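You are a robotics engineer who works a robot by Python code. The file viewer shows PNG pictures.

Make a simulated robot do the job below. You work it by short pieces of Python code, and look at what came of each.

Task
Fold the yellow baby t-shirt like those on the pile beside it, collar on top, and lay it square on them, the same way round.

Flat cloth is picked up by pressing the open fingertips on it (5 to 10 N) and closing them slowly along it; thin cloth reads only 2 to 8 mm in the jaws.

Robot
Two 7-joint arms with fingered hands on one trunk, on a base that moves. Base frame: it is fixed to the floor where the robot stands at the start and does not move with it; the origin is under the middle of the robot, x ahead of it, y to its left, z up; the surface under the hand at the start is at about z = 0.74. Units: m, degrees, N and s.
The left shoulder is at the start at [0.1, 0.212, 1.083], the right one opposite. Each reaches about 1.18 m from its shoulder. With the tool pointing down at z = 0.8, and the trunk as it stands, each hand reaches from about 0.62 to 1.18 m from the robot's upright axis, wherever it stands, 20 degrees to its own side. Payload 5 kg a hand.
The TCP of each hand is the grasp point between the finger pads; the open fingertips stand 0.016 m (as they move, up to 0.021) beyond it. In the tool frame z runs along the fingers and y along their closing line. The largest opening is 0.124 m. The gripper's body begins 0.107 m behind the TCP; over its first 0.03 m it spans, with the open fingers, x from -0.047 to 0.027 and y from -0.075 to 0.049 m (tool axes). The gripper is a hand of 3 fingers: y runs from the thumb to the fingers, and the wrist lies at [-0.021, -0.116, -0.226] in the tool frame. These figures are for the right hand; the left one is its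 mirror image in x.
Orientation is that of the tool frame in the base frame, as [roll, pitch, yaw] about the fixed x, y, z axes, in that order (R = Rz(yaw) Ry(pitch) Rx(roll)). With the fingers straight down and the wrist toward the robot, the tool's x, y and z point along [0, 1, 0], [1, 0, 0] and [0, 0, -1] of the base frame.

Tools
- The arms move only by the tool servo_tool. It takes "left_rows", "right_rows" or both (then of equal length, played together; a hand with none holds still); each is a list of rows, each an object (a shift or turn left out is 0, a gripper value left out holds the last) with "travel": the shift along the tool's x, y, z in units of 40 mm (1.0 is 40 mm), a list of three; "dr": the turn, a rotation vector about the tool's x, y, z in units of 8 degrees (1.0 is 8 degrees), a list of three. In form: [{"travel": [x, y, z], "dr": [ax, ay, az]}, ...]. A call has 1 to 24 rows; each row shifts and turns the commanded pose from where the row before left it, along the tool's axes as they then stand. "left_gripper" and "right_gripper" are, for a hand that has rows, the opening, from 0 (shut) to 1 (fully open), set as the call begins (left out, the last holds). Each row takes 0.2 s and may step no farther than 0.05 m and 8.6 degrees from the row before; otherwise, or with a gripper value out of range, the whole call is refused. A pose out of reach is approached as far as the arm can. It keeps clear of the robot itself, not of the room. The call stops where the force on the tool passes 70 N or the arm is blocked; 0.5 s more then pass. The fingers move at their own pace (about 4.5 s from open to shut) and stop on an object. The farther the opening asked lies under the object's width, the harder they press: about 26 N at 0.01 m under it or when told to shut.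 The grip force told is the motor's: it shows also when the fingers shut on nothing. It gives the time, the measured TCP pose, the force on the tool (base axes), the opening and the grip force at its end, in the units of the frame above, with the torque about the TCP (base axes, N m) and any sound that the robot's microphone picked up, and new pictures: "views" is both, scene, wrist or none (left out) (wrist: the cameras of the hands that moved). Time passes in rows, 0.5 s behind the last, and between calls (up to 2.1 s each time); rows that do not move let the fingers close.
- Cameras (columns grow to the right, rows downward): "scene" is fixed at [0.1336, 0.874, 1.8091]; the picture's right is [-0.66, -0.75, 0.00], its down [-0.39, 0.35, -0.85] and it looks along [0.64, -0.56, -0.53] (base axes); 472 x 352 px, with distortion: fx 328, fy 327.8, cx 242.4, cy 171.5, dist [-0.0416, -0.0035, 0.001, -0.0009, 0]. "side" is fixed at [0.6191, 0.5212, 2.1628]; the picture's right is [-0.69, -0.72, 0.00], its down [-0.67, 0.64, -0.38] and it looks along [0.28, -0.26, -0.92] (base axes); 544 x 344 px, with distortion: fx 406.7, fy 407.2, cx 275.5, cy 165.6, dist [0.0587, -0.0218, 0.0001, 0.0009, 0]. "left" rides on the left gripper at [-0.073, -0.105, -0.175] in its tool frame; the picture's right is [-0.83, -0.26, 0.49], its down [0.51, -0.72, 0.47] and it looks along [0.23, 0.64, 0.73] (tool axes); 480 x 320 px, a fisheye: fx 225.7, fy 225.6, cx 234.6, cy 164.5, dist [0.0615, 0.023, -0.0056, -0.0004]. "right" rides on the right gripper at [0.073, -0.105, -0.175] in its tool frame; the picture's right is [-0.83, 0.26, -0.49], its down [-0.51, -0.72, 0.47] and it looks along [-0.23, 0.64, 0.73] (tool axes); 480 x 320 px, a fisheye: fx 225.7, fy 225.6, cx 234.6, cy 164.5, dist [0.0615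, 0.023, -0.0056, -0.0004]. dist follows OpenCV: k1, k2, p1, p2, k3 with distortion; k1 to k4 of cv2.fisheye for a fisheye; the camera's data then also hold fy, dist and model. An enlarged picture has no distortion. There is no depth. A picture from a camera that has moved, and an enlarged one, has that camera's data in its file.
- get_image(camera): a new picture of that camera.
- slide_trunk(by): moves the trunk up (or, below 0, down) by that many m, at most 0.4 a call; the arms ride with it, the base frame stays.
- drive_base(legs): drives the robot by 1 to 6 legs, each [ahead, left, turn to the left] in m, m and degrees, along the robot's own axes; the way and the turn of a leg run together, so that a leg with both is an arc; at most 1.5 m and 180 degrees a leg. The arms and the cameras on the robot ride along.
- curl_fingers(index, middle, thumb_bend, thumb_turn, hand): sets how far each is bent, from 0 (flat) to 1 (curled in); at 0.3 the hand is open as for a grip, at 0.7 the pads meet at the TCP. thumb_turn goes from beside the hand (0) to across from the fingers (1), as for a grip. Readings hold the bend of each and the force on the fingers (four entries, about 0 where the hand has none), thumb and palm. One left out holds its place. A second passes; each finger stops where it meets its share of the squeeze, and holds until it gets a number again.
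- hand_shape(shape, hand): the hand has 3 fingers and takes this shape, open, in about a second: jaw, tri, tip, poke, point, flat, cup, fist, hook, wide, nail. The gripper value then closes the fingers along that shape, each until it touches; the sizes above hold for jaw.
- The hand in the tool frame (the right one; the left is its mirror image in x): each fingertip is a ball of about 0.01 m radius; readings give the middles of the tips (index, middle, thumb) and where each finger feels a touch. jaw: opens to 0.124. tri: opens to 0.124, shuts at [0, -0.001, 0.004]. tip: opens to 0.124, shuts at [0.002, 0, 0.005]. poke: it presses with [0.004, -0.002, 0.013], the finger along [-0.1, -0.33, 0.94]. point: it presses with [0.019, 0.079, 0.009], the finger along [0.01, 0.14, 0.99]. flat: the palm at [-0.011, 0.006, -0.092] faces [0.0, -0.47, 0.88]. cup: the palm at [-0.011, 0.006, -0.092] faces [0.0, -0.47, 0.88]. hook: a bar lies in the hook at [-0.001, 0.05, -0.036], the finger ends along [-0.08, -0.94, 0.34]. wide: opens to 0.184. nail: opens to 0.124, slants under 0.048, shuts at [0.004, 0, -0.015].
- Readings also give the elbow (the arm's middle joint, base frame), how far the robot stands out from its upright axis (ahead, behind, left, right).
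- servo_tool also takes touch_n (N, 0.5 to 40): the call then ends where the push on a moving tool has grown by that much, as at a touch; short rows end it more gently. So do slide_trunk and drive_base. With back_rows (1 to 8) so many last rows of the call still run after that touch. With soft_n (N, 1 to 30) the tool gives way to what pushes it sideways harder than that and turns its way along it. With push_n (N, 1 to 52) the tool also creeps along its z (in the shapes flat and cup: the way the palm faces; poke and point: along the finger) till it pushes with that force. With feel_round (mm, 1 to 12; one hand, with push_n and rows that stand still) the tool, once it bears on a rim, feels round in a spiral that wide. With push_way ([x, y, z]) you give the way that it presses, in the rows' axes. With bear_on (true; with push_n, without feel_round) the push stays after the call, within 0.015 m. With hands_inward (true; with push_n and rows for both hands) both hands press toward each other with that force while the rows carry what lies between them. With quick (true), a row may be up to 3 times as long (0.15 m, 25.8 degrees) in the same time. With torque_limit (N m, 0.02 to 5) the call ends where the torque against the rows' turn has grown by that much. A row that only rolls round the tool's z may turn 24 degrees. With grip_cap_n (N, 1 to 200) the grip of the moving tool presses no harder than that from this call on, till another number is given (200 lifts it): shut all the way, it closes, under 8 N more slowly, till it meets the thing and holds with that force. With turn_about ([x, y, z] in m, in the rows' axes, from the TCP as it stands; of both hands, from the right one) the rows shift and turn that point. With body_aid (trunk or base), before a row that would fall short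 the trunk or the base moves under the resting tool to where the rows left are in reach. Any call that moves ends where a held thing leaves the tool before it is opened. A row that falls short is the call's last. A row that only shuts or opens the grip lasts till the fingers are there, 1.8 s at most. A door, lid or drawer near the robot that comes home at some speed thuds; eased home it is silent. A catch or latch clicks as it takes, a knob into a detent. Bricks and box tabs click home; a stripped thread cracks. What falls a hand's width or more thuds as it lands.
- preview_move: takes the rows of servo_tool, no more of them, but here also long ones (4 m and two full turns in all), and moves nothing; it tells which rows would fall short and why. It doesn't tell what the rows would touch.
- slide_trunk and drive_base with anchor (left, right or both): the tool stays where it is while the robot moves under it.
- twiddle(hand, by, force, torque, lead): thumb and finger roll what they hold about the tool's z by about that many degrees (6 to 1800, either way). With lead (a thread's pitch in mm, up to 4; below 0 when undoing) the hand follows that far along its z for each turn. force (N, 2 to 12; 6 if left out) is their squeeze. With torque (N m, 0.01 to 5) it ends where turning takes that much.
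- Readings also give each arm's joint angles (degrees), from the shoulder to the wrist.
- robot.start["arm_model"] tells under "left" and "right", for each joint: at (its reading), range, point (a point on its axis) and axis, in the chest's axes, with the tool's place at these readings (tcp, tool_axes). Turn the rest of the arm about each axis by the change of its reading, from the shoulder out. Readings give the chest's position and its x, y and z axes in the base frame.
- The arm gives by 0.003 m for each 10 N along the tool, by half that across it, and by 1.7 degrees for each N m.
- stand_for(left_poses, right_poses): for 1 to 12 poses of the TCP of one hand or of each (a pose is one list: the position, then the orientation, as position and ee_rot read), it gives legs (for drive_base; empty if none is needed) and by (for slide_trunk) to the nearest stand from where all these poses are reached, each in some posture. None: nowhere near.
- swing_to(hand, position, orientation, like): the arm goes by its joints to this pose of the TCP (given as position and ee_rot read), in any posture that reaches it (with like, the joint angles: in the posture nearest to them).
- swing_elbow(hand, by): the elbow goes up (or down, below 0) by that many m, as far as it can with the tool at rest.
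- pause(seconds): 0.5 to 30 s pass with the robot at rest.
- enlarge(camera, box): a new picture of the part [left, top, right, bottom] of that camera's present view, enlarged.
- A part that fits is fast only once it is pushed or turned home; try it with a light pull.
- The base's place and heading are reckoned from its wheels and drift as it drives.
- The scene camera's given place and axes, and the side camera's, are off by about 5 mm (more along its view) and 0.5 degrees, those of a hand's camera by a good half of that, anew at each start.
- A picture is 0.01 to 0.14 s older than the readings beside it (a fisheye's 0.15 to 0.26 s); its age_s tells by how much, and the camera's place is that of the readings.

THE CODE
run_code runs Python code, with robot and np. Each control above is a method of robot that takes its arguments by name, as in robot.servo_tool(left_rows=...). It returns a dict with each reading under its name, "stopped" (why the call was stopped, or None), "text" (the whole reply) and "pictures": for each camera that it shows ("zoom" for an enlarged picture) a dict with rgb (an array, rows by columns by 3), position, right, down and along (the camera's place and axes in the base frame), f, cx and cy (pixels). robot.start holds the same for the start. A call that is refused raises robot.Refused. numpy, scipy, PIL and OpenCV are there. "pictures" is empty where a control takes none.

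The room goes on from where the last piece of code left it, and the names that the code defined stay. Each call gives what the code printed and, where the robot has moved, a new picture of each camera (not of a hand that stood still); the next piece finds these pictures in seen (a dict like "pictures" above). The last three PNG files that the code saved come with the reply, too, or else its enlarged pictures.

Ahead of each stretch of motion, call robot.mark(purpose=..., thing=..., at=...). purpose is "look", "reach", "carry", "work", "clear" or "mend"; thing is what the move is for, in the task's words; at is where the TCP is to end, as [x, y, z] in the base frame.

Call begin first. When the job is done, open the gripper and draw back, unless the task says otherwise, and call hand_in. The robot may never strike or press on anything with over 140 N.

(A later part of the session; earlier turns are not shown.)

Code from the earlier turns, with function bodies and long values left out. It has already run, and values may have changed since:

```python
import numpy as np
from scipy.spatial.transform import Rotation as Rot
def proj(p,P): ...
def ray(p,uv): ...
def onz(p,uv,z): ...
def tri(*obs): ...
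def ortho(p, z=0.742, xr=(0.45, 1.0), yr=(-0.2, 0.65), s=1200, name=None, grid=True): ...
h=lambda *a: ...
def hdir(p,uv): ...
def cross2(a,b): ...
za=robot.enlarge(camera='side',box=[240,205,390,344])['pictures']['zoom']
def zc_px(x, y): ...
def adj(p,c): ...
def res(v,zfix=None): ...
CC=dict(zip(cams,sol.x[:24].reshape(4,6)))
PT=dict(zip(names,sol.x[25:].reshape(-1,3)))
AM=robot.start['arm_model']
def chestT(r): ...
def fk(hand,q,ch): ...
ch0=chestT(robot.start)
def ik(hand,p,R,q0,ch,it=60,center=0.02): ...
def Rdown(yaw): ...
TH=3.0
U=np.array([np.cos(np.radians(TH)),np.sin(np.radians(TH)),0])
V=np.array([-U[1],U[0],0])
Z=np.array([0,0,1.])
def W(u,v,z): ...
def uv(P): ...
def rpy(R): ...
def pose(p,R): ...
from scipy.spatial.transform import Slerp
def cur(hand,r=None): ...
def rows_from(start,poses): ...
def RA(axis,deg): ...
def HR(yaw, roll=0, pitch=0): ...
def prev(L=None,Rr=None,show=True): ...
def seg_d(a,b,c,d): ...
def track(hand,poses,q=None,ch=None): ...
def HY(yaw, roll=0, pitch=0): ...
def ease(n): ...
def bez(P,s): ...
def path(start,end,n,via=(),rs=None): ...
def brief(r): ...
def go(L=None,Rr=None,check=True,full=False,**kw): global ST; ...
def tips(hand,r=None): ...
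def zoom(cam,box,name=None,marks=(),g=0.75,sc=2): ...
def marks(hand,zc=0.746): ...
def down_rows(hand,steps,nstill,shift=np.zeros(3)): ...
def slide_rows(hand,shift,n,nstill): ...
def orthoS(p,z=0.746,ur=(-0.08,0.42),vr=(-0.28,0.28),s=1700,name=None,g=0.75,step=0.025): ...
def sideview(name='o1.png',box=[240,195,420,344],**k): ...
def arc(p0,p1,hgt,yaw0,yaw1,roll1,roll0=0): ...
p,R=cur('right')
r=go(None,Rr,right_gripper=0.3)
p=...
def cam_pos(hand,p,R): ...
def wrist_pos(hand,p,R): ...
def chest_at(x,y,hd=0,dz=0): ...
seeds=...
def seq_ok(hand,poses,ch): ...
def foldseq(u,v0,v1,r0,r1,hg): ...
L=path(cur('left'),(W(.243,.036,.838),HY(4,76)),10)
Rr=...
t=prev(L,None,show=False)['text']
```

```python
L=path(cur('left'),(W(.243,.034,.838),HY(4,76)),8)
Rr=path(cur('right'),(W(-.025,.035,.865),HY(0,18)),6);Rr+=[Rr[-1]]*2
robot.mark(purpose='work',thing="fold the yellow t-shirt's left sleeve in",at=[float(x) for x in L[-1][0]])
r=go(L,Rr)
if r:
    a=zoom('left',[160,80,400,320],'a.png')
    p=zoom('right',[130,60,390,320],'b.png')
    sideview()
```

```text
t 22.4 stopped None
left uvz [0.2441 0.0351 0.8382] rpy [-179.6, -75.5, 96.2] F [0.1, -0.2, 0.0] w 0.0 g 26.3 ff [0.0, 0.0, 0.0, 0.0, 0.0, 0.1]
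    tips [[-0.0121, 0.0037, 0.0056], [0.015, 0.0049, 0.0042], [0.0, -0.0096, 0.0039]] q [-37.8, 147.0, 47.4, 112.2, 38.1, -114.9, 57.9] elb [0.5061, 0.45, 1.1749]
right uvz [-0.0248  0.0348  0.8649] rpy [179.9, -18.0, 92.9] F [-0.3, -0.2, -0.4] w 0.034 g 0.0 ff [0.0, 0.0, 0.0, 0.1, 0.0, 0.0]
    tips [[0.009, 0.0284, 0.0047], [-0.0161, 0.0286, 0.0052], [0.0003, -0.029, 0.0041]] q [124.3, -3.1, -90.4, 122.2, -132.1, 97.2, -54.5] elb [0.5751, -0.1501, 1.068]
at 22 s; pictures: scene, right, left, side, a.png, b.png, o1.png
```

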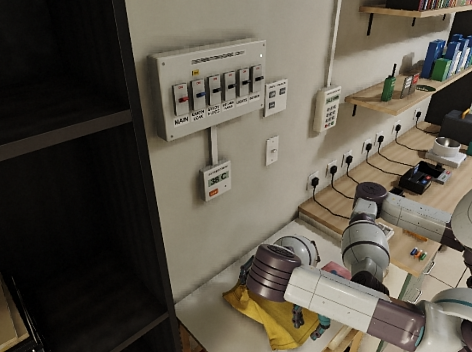

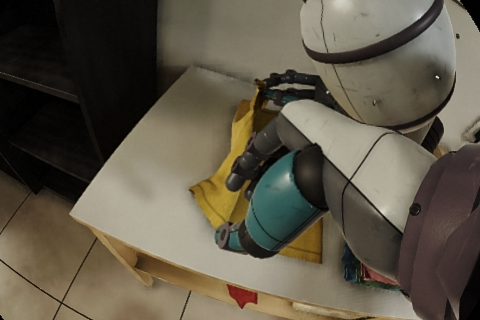

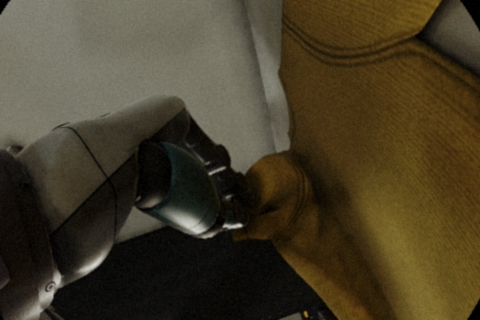

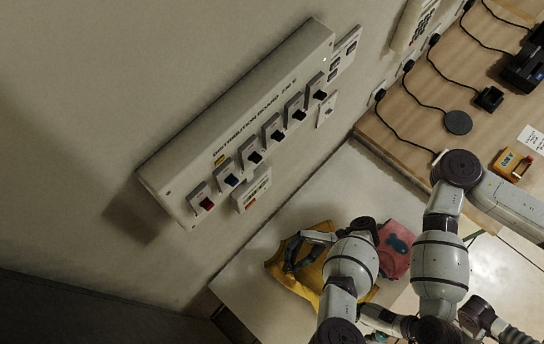

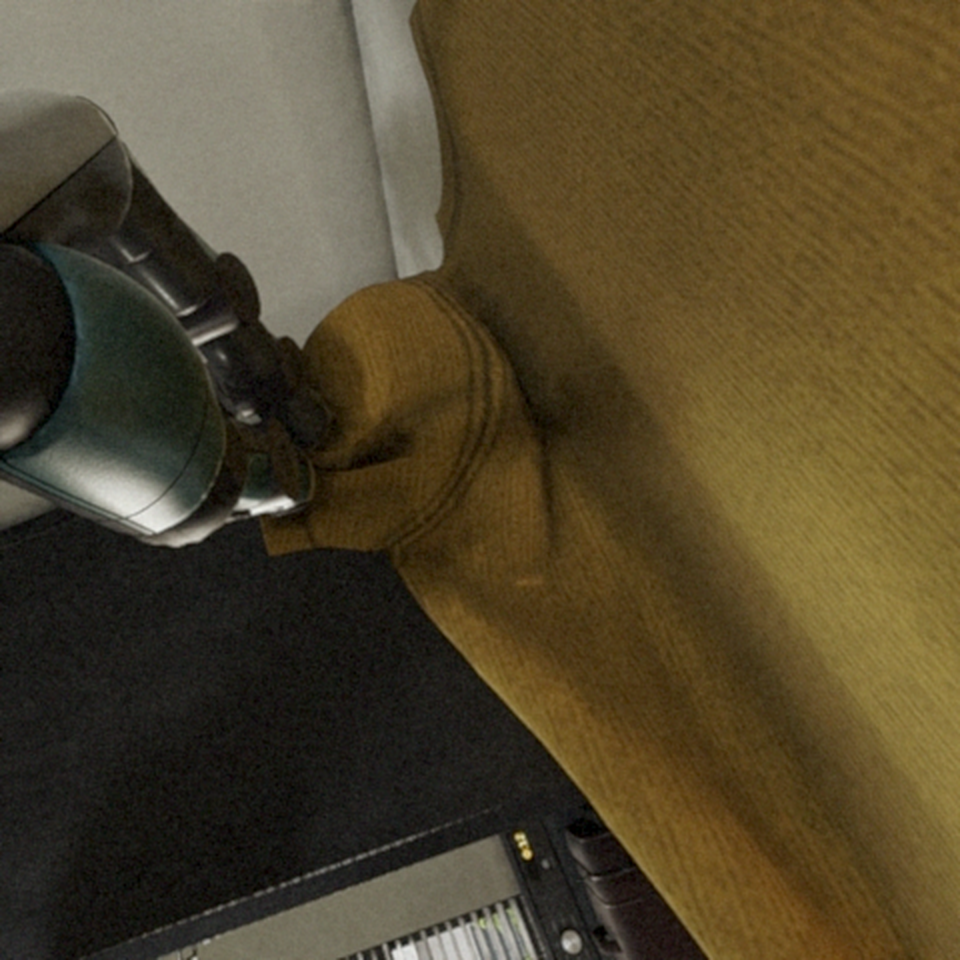

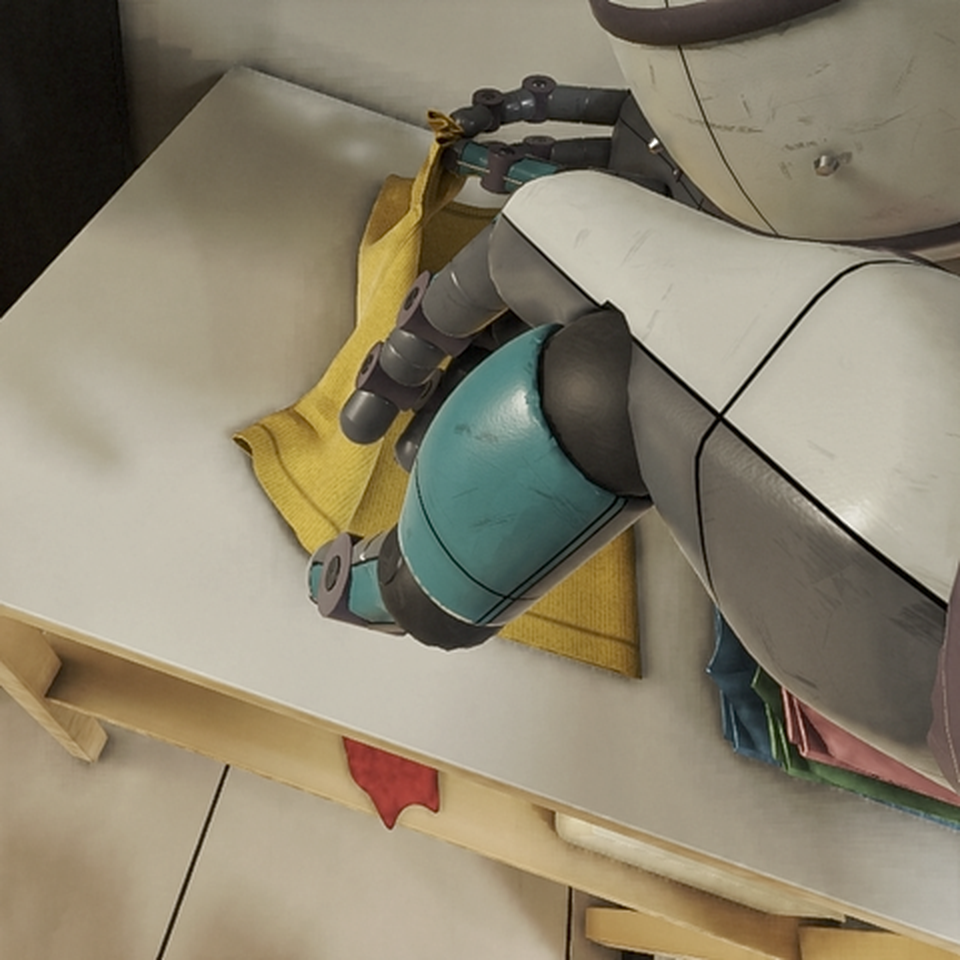

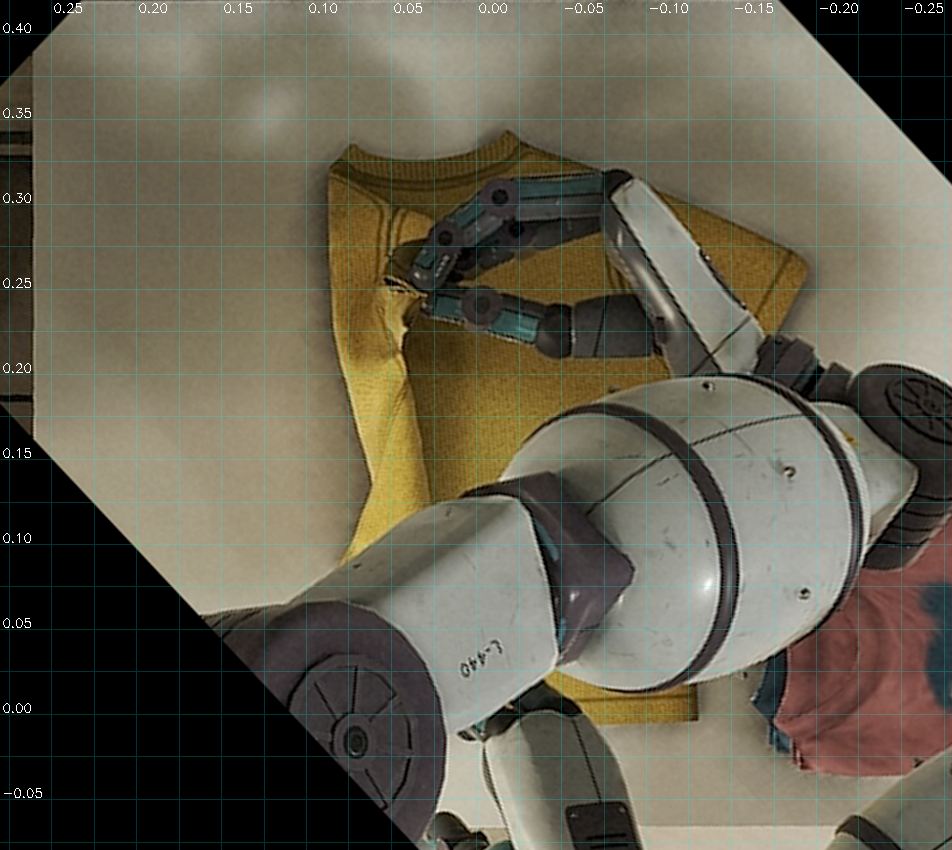

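```python
p,R=cur('left')
seq=[(.007,0,75),(.019,-.001,74),(.033,-.001,72),(.048,.001,70),(.062,.006,66),(.074,.016,60),(.082,.03,53),(.085,.046,45),(.083,.06,37),(.078,.07,30),(.074,.075,25)]
L=[(p-V*d+Z*z,HY(4,ro)) for d,z,ro in seq]
for q in L[:7]:print(cam_pos('left',*q).round(3))
robot.mark(purpose='clear',thing="yellow t-shirt's left sleeve",at=[float(x) for x in L[-1][0]])
r=go(L,None,left_gripper=0.45)
if r:
    a=zoom('left',[160,80,400,320],'a.png')
    p=zoom('right',[130,60,390,320],'b.png')
    sideview()
```

```text
[0.649 0.135 0.813]
[0.649 0.122 0.815]
[0.65  0.108 0.822]
[0.651 0.092 0.83 ]
[0.652 0.078 0.849]
[0.652 0.068 0.878]
[0.652 0.064 0.915]
NOT MOVED: left hand would fall short: row 1, 3, 4 (row 1: joint 2, 6 at its end (1 is at the shoulder); short by 0.009 m and 1.0 degrees; another posture of the arm reaches the last pose; with body_aid the robot looks for a place from which the rows are in reach)
left fingertips at the last pose, as now bent (base frame): [[0.738, 0.258, 0.903], [0.736, 0.282, 0.914], [0.723, 0.266, 0.909]]
at 22 s; pictures: scene, side
```

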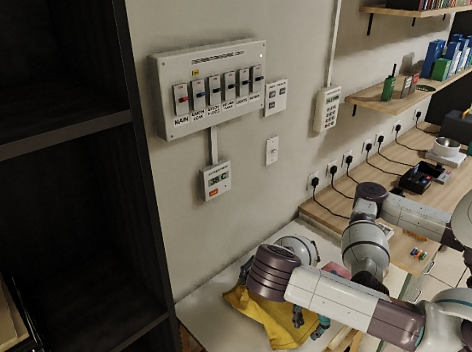

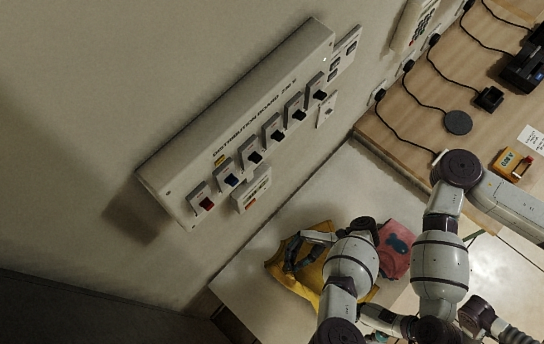

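```python
p,R=cur('left')
ok=None
for dr,dy in[(2,0),(2,-2),(3,-3),(4,-3),(5,-4)]:
    seq=[(.007,0,75),(.019,-.002,73),(.033,-.003,71),(.048,-.001,68),(.062,.005,64),(.074,.016,58),(.082,.03,52),(.085,.046,45),(.083,.06,38),(.078,.07,32),(.074,.075,28)]
    L=[(p-V*d+Z*z,HY(4+dy*min(1,(i+1)/2),ro-dr)) for i,(d,z,ro) in enumerate(seq)]
    t=prev(L,None,show=False)['text'];print(dr,dy,t[:120],[cam_pos('left',*q).round(3).tolist() for q in L[1:4]])
    if 'every row' in t: ok=L;break
if ok:
    robot.mark(purpose='clear',thing="yellow t-shirt's left sleeve",at=[float(x) for x in L[-1][0]])
    r=go(ok,None,left_gripper=0.45)
    a=zoom('left',[160,80,400,320],'a.png')
    p=zoom('right',[130,60,390,320],'b.png')
    sideview()
```

```text
2 0 left hand would fall short: row 2, 3, 4 (row 2: the arm would meet the other arm; short by 0.005 m and 1.0 degrees; anot [[0.649, 0.122, 0.824], [0.65, 0.107, 0.83], [0.651, 0.092, 0.842]]
2 -2 left hand would fall short: row 3, 4 (row 3: the arm would meet the other arm; short by 0.006 m and 1.0 degrees; another [[0.642, 0.125, 0.824], [0.643, 0.11, 0.83], [0.644, 0.095, 0.842]]
3 -3 every row is in reach
left fingertips at the last pose, as now bent (base frame): [[0.737, 0.257, 0.903], [0.737, 0.282, [[0.639, 0.126, 0.827], [0.64, 0.112, 0.833], [0.64, 0.097, 0.845]]
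t 25.0 stopped None
left uvz [ 0.2431 -0.0401  0.9126] rpy [179.8, -25.2, 94.4] F [0.0, -0.1, 0.1] w 0.0562 g 0.1 ff [0.0, 0.1, 0.0, 0.0, 0.1, 0.0]
    tips [[-0.008, 0.0371, 0.0052], [0.0159, 0.0365, 0.0052], [-0.0004, -0.0399, 0.0025]] q [-34.7, 128.4, 72.4, 119.7, 55.8, -90.8, 64.3] elb [0.4091, 0.5651, 1.1801]
right uvz [-0.0253  0.0354  0.8648] rpy [179.9, -18.0, 92.9] F [-0.4, 0.2, -0.2] w 0.034 g 0.1 ff [0.1, 0.0, 0.0, 0.1, 0.1, 0.1]
    tips [[0.009, 0.0284, 0.0047], [-0.0161, 0.0286, 0.0052], [0.0003, -0.029, 0.0041]] q [124.3, -3.1, -90.4, 122.2, -132.1, 97.2, -54.5] elb [0.5751, -0.1501, 1.068]
at 25 s; pictures: scene, left, side, a.png, b.png, o1.png
```

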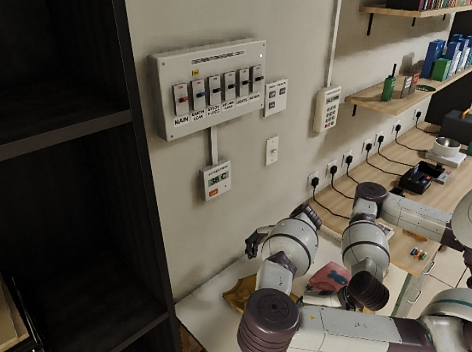

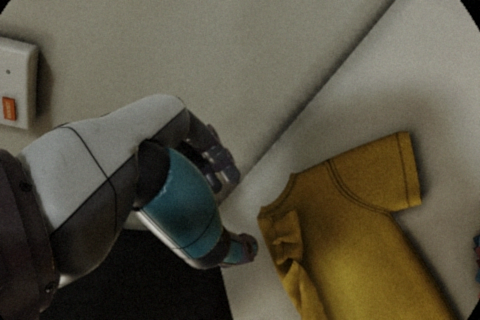

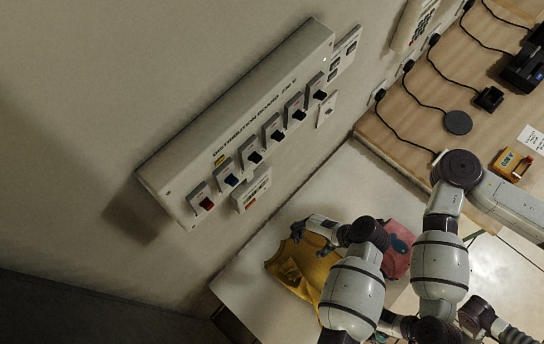

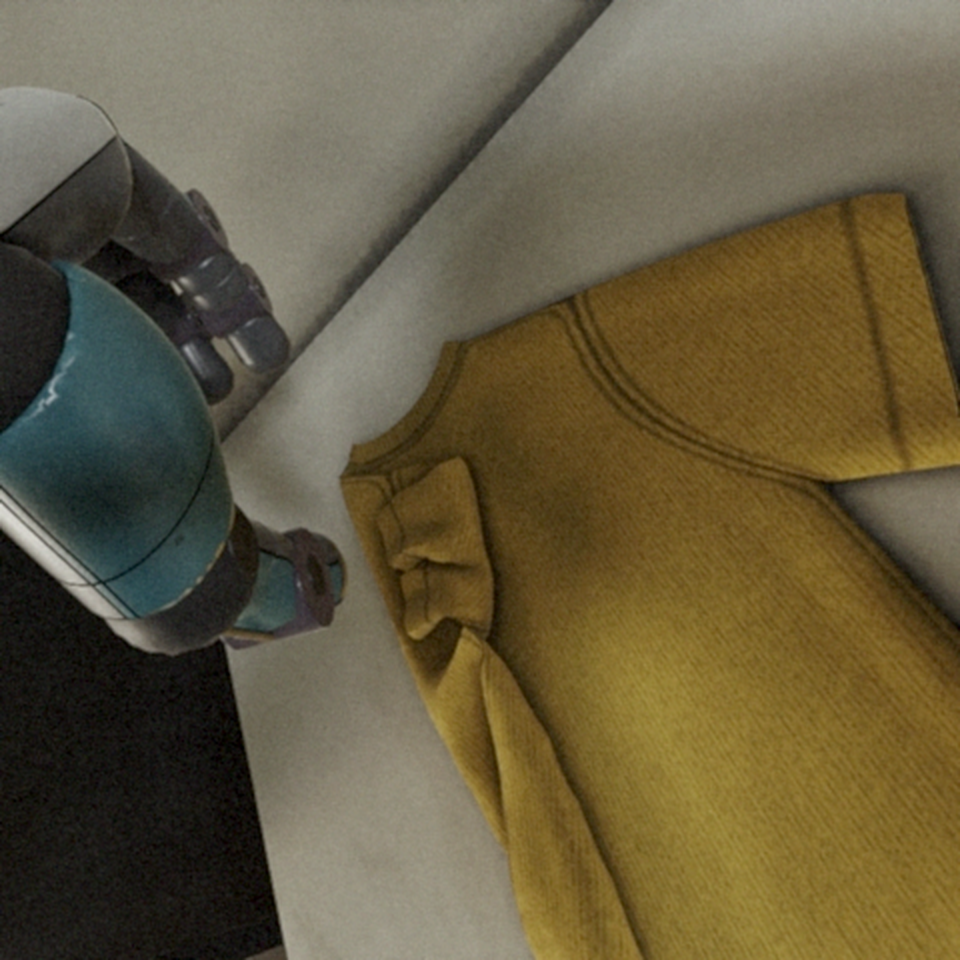

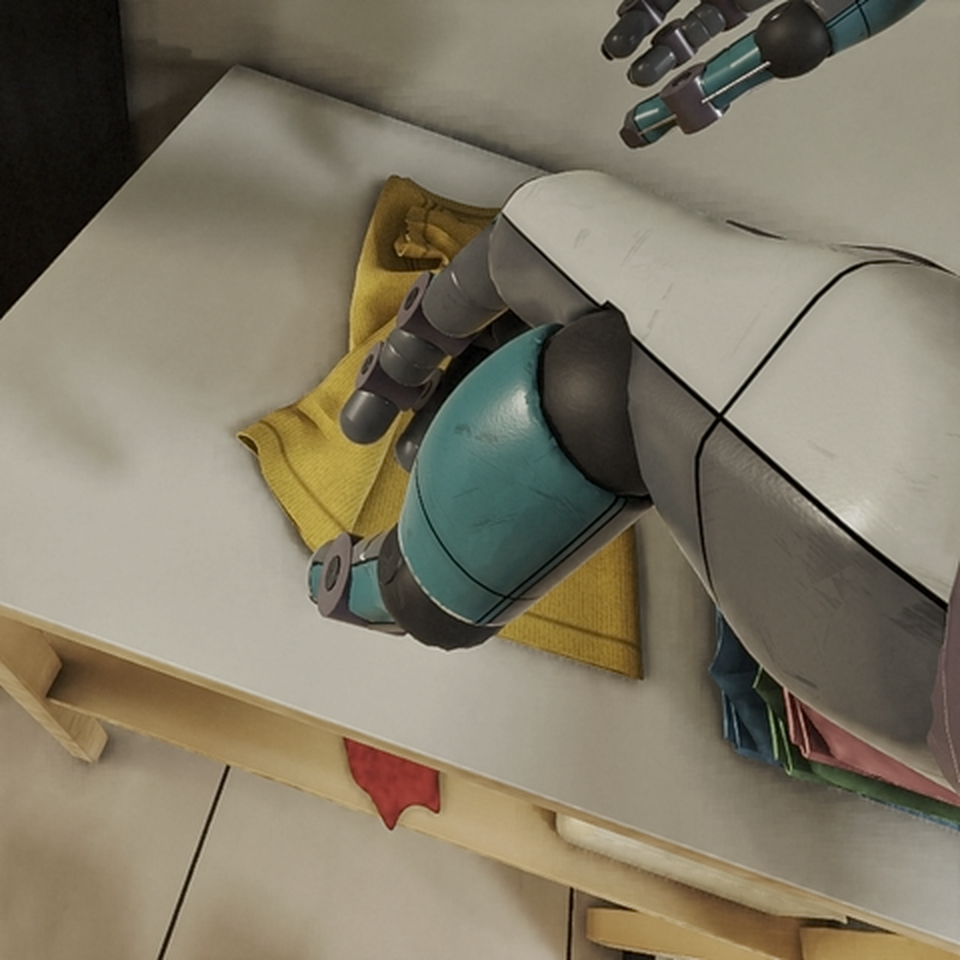

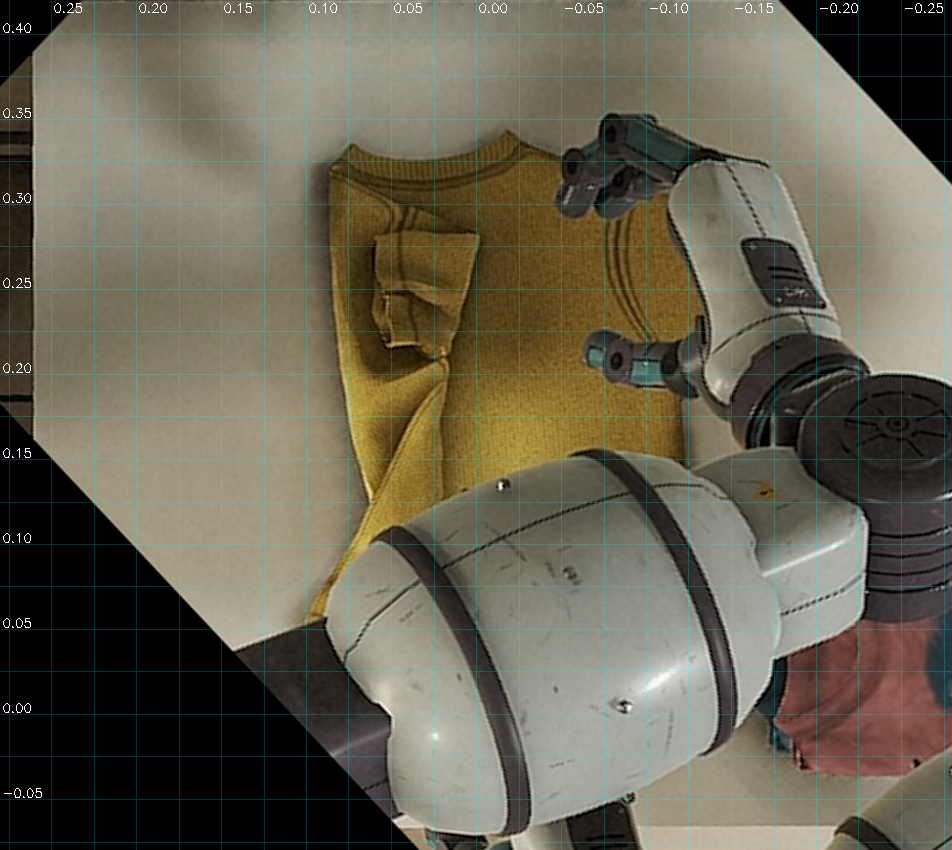

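```python
def HQ(yaw,aU=0,aV=0):return RA(U,aU)@RA(V,aV)@Rdown(TH+yaw)
def seq2(P0,P1,R0,R1,hg,n=6):
    sl=Slerp([0,1],Rot.from_matrix([R0,R1]));return [(P0+(P1-P0)*s+Z*hg*np.sin(np.pi*s),sl(s).as_matrix()) for s in np.linspace(0,1,n)]
jobs=[('L hemL Q','left',seq2(W(.02,.13,.76),W(.02,.0,.775),HQ(-90),HQ(-90,60),.03)),
('R hemL Q','right',seq2(W(.02,.13,.76),W(.02,.0,.775),HQ(90),HQ(90,35),.03)),
('L slL Q','left',seq2(W(.24,.1,.76),W(.24,-.06,.775),HQ(-90),HQ(-90,50),.05)),
('R slR Q','right',seq2(W(.23,-.19,.76),W(.23,.07,.775),HQ(65),HQ(100,-60),.08)),
('L hemR Q','left',seq2(W(.02,-.13,.76),W(.02,.0,.775),HQ(-90),HQ(-90,-35),.03)),
('R hemR Q','right',seq2(W(.02,-.13,.76),W(.02,.0,.775),HQ(90),HQ(90,-60),.03)),
('L slR Q','left',seq2(W(.23,-.19,.76),W(.23,.07,.775),HQ(-110),HQ(-70,-35),.08)),
('L half','left',seq2(W(.33,.08,.76),W(0,.055,.785),HQ(0,-20),HQ(0,-20,-35),.12)),
('R half','right',seq2(W(.33,-.03,.76),W(0,-.055,.785),HQ(0,20),HQ(0,20,-35),.12)),
('L carry','left',seq2(W(.0,.0,.77),W(.04,-.17,.82),HQ(0),HQ(-90),.08)),
('R carry','right',seq2(W(.17,0,.77),W(.04,-.33,.82),HQ(90),HQ(0),.08))]
for bx,by in[(-.1,.2),(-.15,.2),(-.15,.28),(-.22,.2),(-.22,.28)]:
    ch=chest_at(bx,by);print(bx,by,[(n,)+tuple(float(x) for x in seq_ok(hd,sq,ch)) for n,hd,sq in jobs])
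```

```text
-0.1 0.2 [('L hemL Q', 0.0, 0.86), ('R hemL Q', 0.0, 0.72), ('L slL Q', 0.0, 0.89), ('R slR Q', 0.077, 0.88), ('L hemR Q', 0.0, 0.79), ('R hemR Q', 0.026, 0.86), ('L slR Q', 0.0, 0.81), ('L half', 0.081, 1.08), ('R half', 0.156, 1.01), ('L carry', 0.0, 0.85), ('R carry', 0.101, 0.66)]
-0.15 0.2 [('L hemL Q', 0.0, 0.86), ('R hemL Q', 0.0, 0.75), ('L slL Q', 0.0, 0.9), ('R slR Q', 0.21, 0.9), ('L hemR Q', 0.0, 0.79), ('R hemR Q', 0.0, 0.87), ('L slR Q', 0.0, 0.82), ('L half', 0.0, 0.76), ('R half', 0.18, 1.01), ('L carry', 0.0, 0.85), ('R carry', 0.092, 0.67)]
-0.15 0.28 [('L hemL Q', 0.0, 0.85), ('R hemL Q', 0.0, 0.78), ('L slL Q', 0.0, 0.89), ('R slR Q', 0.0, 0.91), ('L hemR Q', 0.0, 0.77), ('R hemR Q', 0.0, 0.89), ('L slR Q', 0.0, 0.81), ('L half', 0.0, 0.73), ('R half', 0.266, 0.97), ('L carry', 0.0, 0.86), ('R carry', 0.1, 0.68)]
-0.22 0.2 [('L hemL Q', 0.0, 0.87), ('R hemL Q', 0.0, 0.78), ('L slL Q', 0.0, 0.94), ('R slR Q', 0.184, 0.93), ('L hemR Q', 0.0, 0.79), ('R hemR Q', 0.0, 0.89), ('L slR Q', 0.446, 1.03), ('L half', 0.0, 0.74), ('R half', 0.18, 1.01), ('L carry', 0.0, 0.85), ('R carry', 0.093, 0.69)]
-0.22 0.28 [('L hemL Q', 0.0, 0.86), ('R hemL Q', 0.0, 0.8), ('L slL Q', 0.032, 0.93), ('R slR Q', 0.105, 0.93), ('L hemR Q', 0.0, 0.77), ('R hemR Q', 0.0, 0.9), ('L slR Q', 0.531, 1.02), ('L half', 0.0, 0.73), ('R half', 0.23, 0.97), ('L carry', 0.0, 0.86), ('R carry', 0.08, 0.7)]
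at 25 s; pictures: none, as the robot has not moved
```

```python
robot.mark(purpose='mend',thing="stand square to the yellow t-shirt to redo its left side fold",at=[float(x) for x in cur('right')[0]])
r=robot.drive_base(legs=[[-0.15,0.28,0]],anchor='right');ST=r
print(r['text'])
sideview()
```

```text
clock: 31.9
left_position: [0.5861, 0.5397, 0.9131]
left_ee_rot: [179.7, -25.3, 94.3]
left_contact_force: [-0.3, -0.2, 0.1]
left_wrist_torque: [0.05, -0.03, 0.0]
left_width: 0.0562
left_grasp_force: 0.1
left_shape: jaw
left_bend: [0.52, 0.52, 0.5, 1.0]
left_finger forces: [0.0, 0.0, 0.1, 0.1, 0.0, 0.1]
left_fingertips: [[-0.008, 0.0371, 0.0052], [0.0159, 0.0365, 0.0052], [-0.0004, -0.0399, 0.0025]]
left_joint angles: [-34.5, 128.5, 72.5, 119.7, 55.9, -91.0, 64.3]
left_elbow: [0.265, 0.8402, 1.1789]
right_position: [0.4635, 0.3224, 0.8652]
right_ee_rot: [179.9, -17.9, 92.7]
right_contact_force: [-0.3, -0.1, -0.2]
right_wrist_torque: [0.03, -0.07, -0.03]
right_width: 0.034
right_grasp_force: 0.0
right_shape: jaw
right_bend: [0.58, 0.58, 0.59, 1.0]
right_finger forces: [0.0, 0.0, 0.0, 0.1, 0.1, 0.0]
right_fingertips: [[0.009, 0.0284, 0.0047], [-0.0161, 0.0286, 0.0052], [0.0003, -0.029, 0.0041]]
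right_joint angles: [124.9, 39.8, -90.0, 133.3, -130.0, 76.2, -78.6]
right_elbow: [0.3419, -0.2161, 1.0731]
trunk travel left (down, up): [-0.272, 0.292]
robot x, y, heading: [-0.1459, 0.2728, 0.1]
stands out: [0.81, 0.3, 0.65, 0.57]
chest position: [-0.0638, 0.2763, 1.0948]
chest axes: [[0.806, -0.0022, -0.592], [0.0028, 1.0, 0.0001], [0.592, -0.0018, 0.806]]
at 32 s; pictures: scene, right, left, side, o1.png
```

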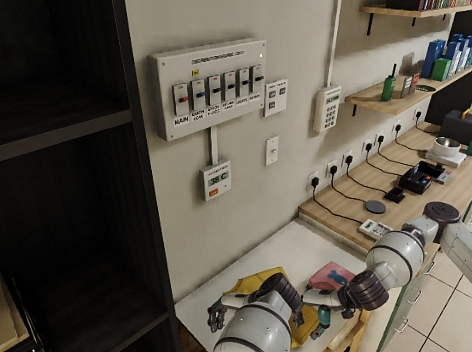

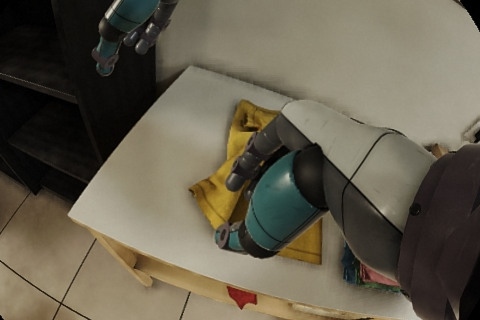

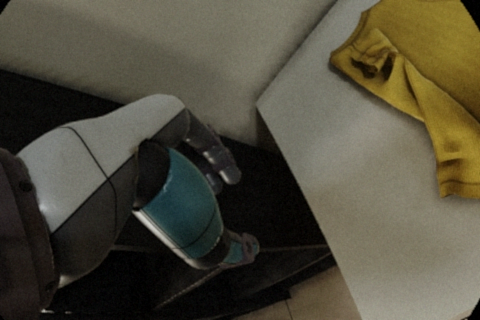

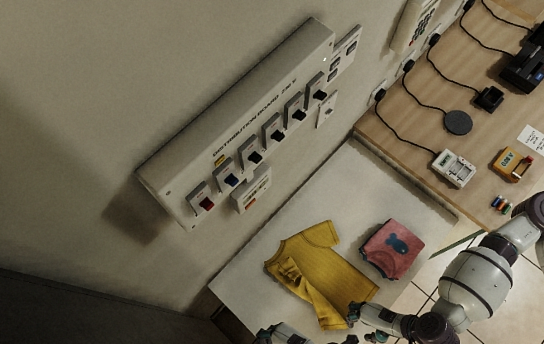

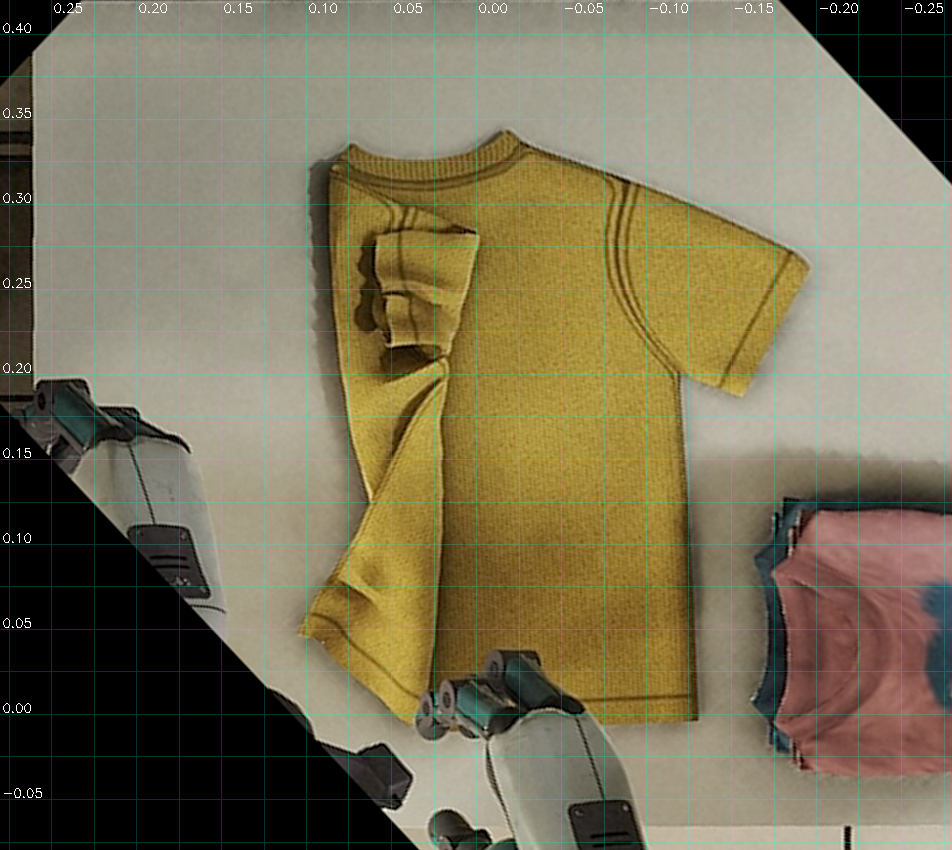

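```python
a=zoom('left',[320,10,480,210],'a.png',marks=[(PT['tabBL'],'red')])
b=zoom('side',[258,235,358,340],'b.png')
c=zoom('right',[170,85,300,240],'c.png')
e=zoom('left',[235,80,285,130]);f=zoom('right',[165,40,215,90])
print(proj(e,PT['tabBL']),proj(f,PT['tabBL']))
ee,ff_=e,f
```

```text
[185.01193543 259.40519778] [241.74589968 246.44167699]
at 32 s; pictures: a.png, b.png, c.png
```

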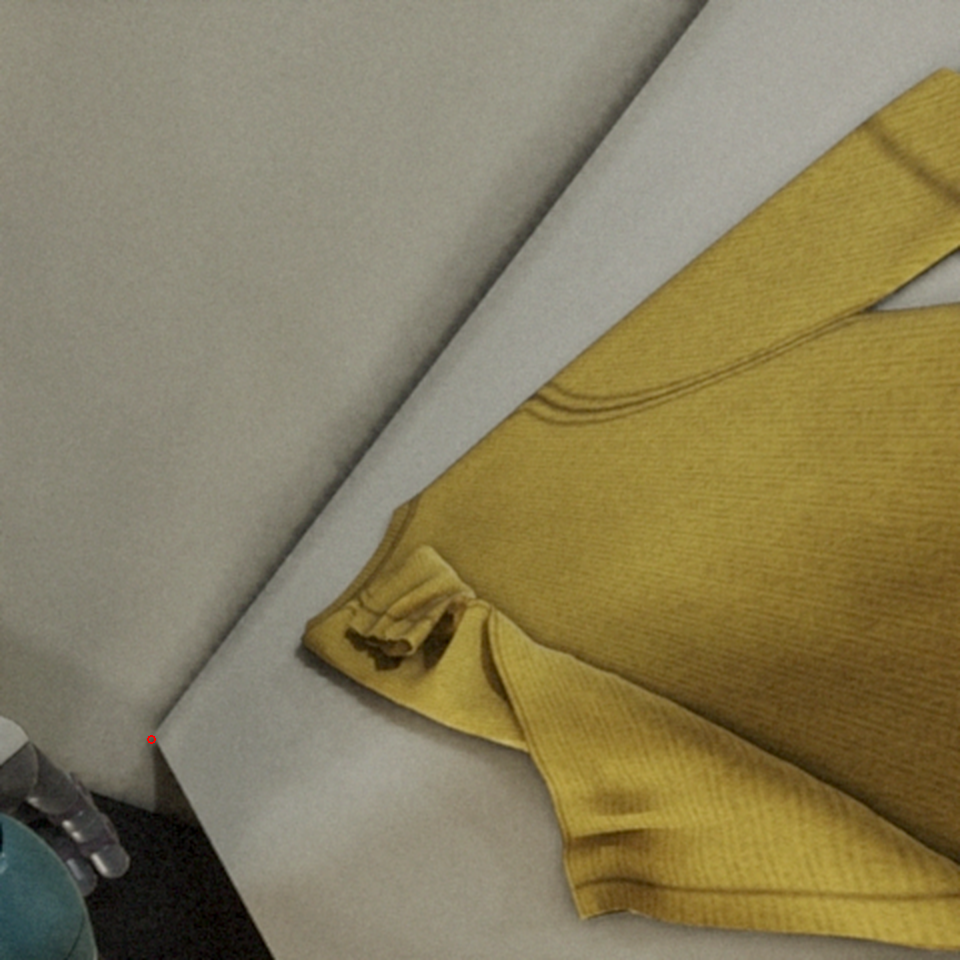

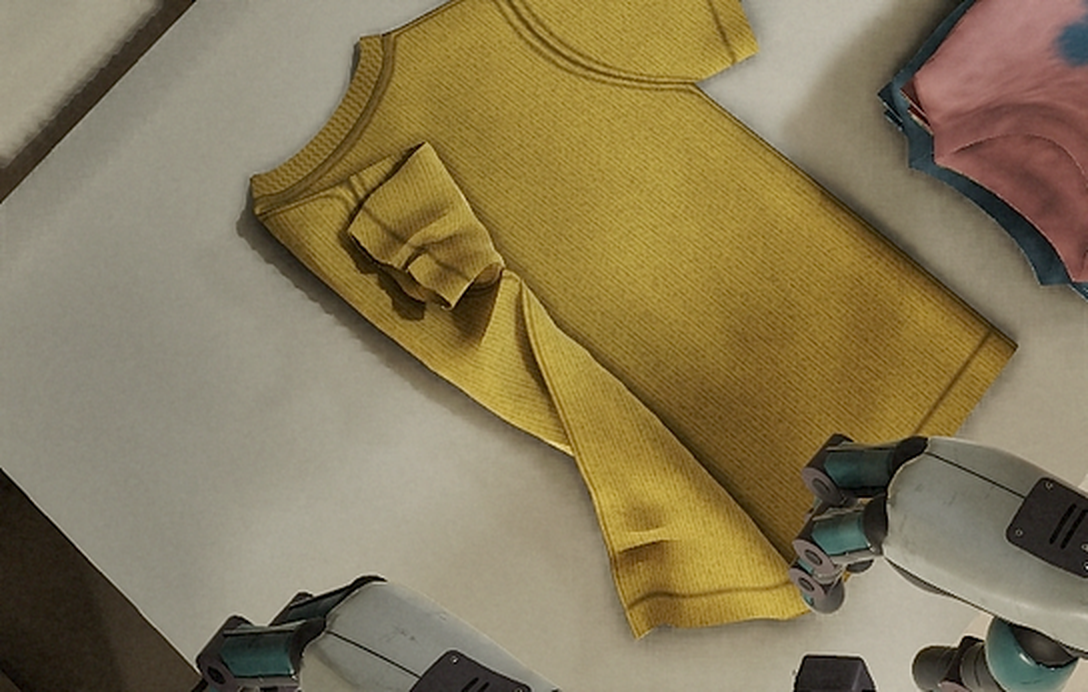

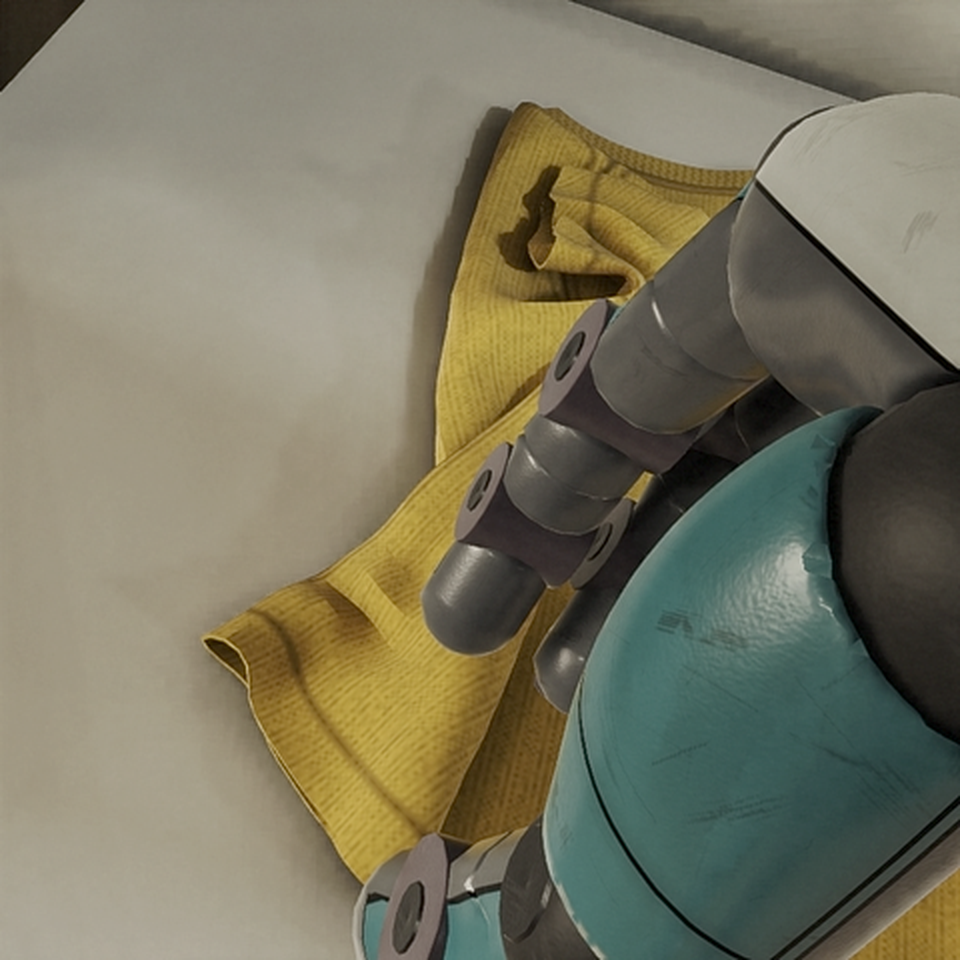

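```python
bs=adj(b,CC['side'])
def U3(X):return uv(X).round(4)
# flat points: side camera vs hand cameras
for n,ps,pl in[('slTR',None,(945,68)),('pitR',(697,85),(868,311)),('colR',(361,39),(394,510)),('tab',None,(155,737))]:
    print(n,'left',U3(onz(a,h(*pl),0.746)),'side',U3(onz(bs,h(*ps),0.746)) if ps else '')
print('tab',U3(onz(za,h(8,404),0.746)),U3(PT['tabBL']))
for n,ob in {'hem corner':[(a,(583,919)),(bs,(638,638)),(c,(203,640))],
 'cuff top':[(a,(345,628)),(bs,(347,231)),(c,(560,167))],
 'cuff bot':[(a,(409,652)),(bs,(452,308)),(c,(538,268))],
 'bend top':[(a,(428,546)),(bs,(426,143))],
 'pit':[(a,(474,598)),(bs,(502,266))],
 'shoulder':[(a,(303,638)),(bs,(256,215)),(c,(518,104))],
 'cross':[(a,(528,751)),(bs,(573,455)),(c,(437,463))]}.items():
    X,e=tri(*[(p,h(*q)) for p,q in ob]);print(n,U3(X),e)
```

```text
slTR left [ 0.2592 -0.2049  0.746 ] side 
pitR left [ 0.1967 -0.127   0.746 ] side [ 0.1984 -0.1201  0.746 ]
colR left [ 0.3441 -0.0249  0.746 ] side [ 0.3426 -0.0178  0.746 ]
tab left [0.4157 0.2543 0.746 ] side 
tab [0.4128 0.264  0.746 ] [0.4164 0.259  0.7483]
hem corner [0.0464 0.1018 0.7529] [0.0023, 0.0027, 0.0013]
cuff top [0.2792 0.0588 0.7621] [0.0019, 0.0024, 0.0009]
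cuff bot [0.2148 0.0523 0.7683] [0.002, 0.0013, 0.001]
bend top [ 0.2792 -0.003   0.7579] [0.0037, 0.0037]
pit [0.209  0.0181 0.7728] [0.004, 0.004]
shoulder [0.319  0.0821 0.7534] [0.0045, 0.004, 0.0007]
cross [0.1239 0.0611 0.76  ] [0.0029, 0.0028, 0.0013]
at 32 s; pictures: none, as the robot has not moved
```

```python
def tcp_for(tip,R,off):return np.array(tip)-R@np.array(off)
RR=HQ(90,-35);pR=tcp_for(W(.247,.078,.790),RR,[-.0035,.0285,.005])
RL=HQ(-80);pL=W(.047,.096,.795)
L=path(cur('left'),(pL,RL),18,via=[W(.06,.14,.88)])
Rr=path(cur('right'),(pR,RR),18,via=[W(.12,-.03,.90),W(.24,.05,.87)])
robot.mark(purpose='mend',thing="take the yellow t-shirt's left hem corner and left cuff anew by their edges",at=[float(x) for x in pL])
r=go(L,Rr,left_gripper=0.2,right_gripper=0.3)
```

```text
NOT MOVED: right hand would fall short: row 10, 11, 12, 13, 14, 15, 16, 17, 18 (row 10: joint 7 at its end (1 is at the shoulder); short by 0.004 m and 1.0 degrees; another posture of the arm reaches the last pose; with body_aid the robot looks for a place from which the rows are in reach)
left fingertips at the last pose, as now bent (base frame): [[0.531, 0.354, 0.789], [0.554, 0.36, 0.789], [0.521, 0.431, 0.791]]
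right fingertips at the last pose, as now bent (base frame): [[0.718, 0.383, 0.79], [0.743, 0.385, 0.79], [0.73, 0.338, 0.823]]
at 32 s; pictures: scene, side
```

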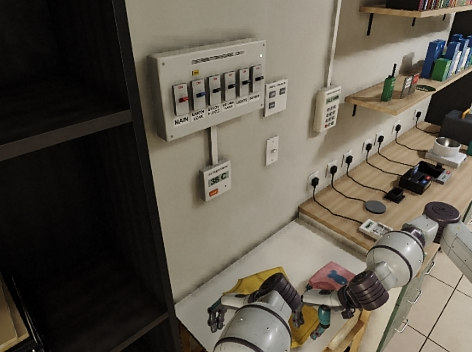

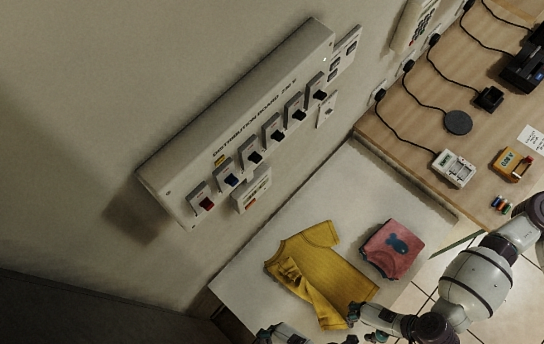

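```python
ch=chestT(ST);q0=np.array(ST['right_joint angles'])
RRh=HQ(85,-25);pRh=W(.235,.04,.86)
cands=[]
for seed in([100,20,-70,100,50,-70,20],[70,50,-30,110,60,-70,0],[40,80,0,105,60,-60,0],[110,15,-85,100,45,-85,10]):
    q,e,a,pts=ik('right',pRh,RRh,seed,ch,it=80,center=0.003)
    print(q.round(0),round(e,4),round(a,2),'elbow',pts[3].round(3))
    cands.append(q)
for q1 in (cands[0],cands[1]):
    print('---')
    for s in np.linspace(0,1,11):
        p,R,pts,_=fk('right',q0+(q1-q0)*s,ch)
        print(round(s,1),'tcp',p.round(2),'cam',cam_pos('right',p,R).round(2),'wrist',pts[5].round(2),'elb',pts[3].round(2),'off line',round(seg_d(p,p,cur('right')[0],pRh),2))
```

```text
[121.   9. -75.  62.  84. -89. -38.] 0.0 0.0 elbow [0.428 0.021 1.045]
[114.   7. -61.  62.  71. -97. -39.] 0.0 0.0 elbow [0.423 0.04  0.997]
[112.   5. -57.  62.  67. -99. -40.] 0.0 0.0 elbow [0.421 0.049 0.983]
[121.   9. -76.  62.  85. -88. -38.] 0.0 0.0 elbow [0.428 0.019 1.05 ]
---
0.0 tcp [0.46 0.32 0.87] cam [0.36 0.33 1.05] wrist [0.35 0.23 1.07] elb [ 0.34 -0.22  1.07] off line 0.0
0.1 tcp [0.43 0.4  0.88] cam [0.4  0.35 1.09] wrist [0.4  0.25 1.08] elb [ 0.36 -0.19  1.07] off line 0.09
0.2 tcp [0.42 0.48 0.95] cam [0.46 0.36 1.13] wrist [0.44 0.26 1.09] elb [ 0.37 -0.17  1.07] off line 0.19
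0.3 tcp [0.46 0.53 1.05] cam [0.54 0.35 1.15] wrist [0.49 0.28 1.09] elb [ 0.38 -0.15  1.07] off line 0.28
0.4 tcp [0.56 0.54 1.14] cam [0.62 0.33 1.15] wrist [0.53 0.29 1.1 ] elb [ 0.39 -0.13  1.06] off line 0.35
0.5 tcp [0.69 0.51 1.18] cam [0.67 0.31 1.12] wrist [0.57 0.3  1.11] elb [ 0.4  -0.1   1.06] off line 0.37
0.6 tcp [0.81 0.46 1.16] cam [0.7  0.29 1.07] wrist [0.6  0.31 1.11] elb [ 0.41 -0.08  1.06] off line 0.33
0.7 tcp [0.88 0.4  1.08] cam [0.7  0.29 1.04] wrist [0.64 0.32 1.12] elb [ 0.42 -0.05  1.05] off line 0.28
0.8 tcp [0.88 0.35 0.98] cam [0.68 0.3  1.02] wrist [0.67 0.33 1.12] elb [ 0.42 -0.03  1.05] off line 0.2
0.9 tcp [0.82 0.34 0.89] cam [0.65 0.31 1.03] wrist [0.7  0.33 1.12] elb [ 0.43 -0.    1.05] off line 0.1
1.0 tcp [0.72 0.35 0.86] cam [0.64 0.33 1.06] wrist [0.73 0.34 1.11] elb [0.43 0.02 1.04] off line 0.0
---
0.0 tcp [0.46 0.32 0.87] cam [0.36 0.33 1.05] wrist [0.35 0.23 1.07] elb [ 0.34 -0.22  1.07] off line 0.0
0.1 tcp [0.43 0.41 0.89] cam [0.4  0.36 1.1 ] wrist [0.4  0.25 1.08] elb [ 0.36 -0.19  1.07] off line 0.1
0.2 tcp [0.42 0.49 0.98] cam [0.46 0.36 1.15] wrist [0.44 0.27 1.1 ] elb [ 0.37 -0.17  1.06] off line 0.2
0.3 tcp [0.47 0.54 1.09] cam [0.54 0.35 1.18] wrist [0.48 0.28 1.11] elb [ 0.38 -0.14  1.05] off line 0.31
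0.4 tcp [0.56 0.54 1.19] cam [0.61 0.33 1.18] wrist [0.52 0.3  1.12] elb [ 0.39 -0.12  1.05] off line 0.39
0.5 tcp [0.69 0.5  1.24] cam [0.67 0.3  1.15] wrist [0.56 0.31 1.13] elb [ 0.4  -0.09  1.04] off line 0.41
0.6 tcp [0.81 0.44 1.21] cam [0.7  0.29 1.1 ] wrist [0.6  0.32 1.14] elb [ 0.41 -0.07  1.03] off line 0.38
0.7 tcp [0.89 0.38 1.12] cam [0.7  0.29 1.06] wrist [0.64 0.32 1.14] elb [ 0.42 -0.04  1.02] off line 0.31
0.8 tcp [0.89 0.34 1.  ] cam [0.68 0.3  1.03] wrist [0.67 0.33 1.14] elb [ 0.42 -0.01  1.01] off line 0.22
0.9 tcp [0.82 0.33 0.9 ] cam [0.65 0.32 1.03] wrist [0.7  0.33 1.13] elb [0.42 0.01 1.01] off line 0.11
1.0 tcp [0.72 0.35 0.86] cam [0.64 0.33 1.06] wrist [0.73 0.34 1.11] elb [0.42 0.04 1.  ] off line 0.0
at 32 s; pictures: none, as the robot has not moved
```

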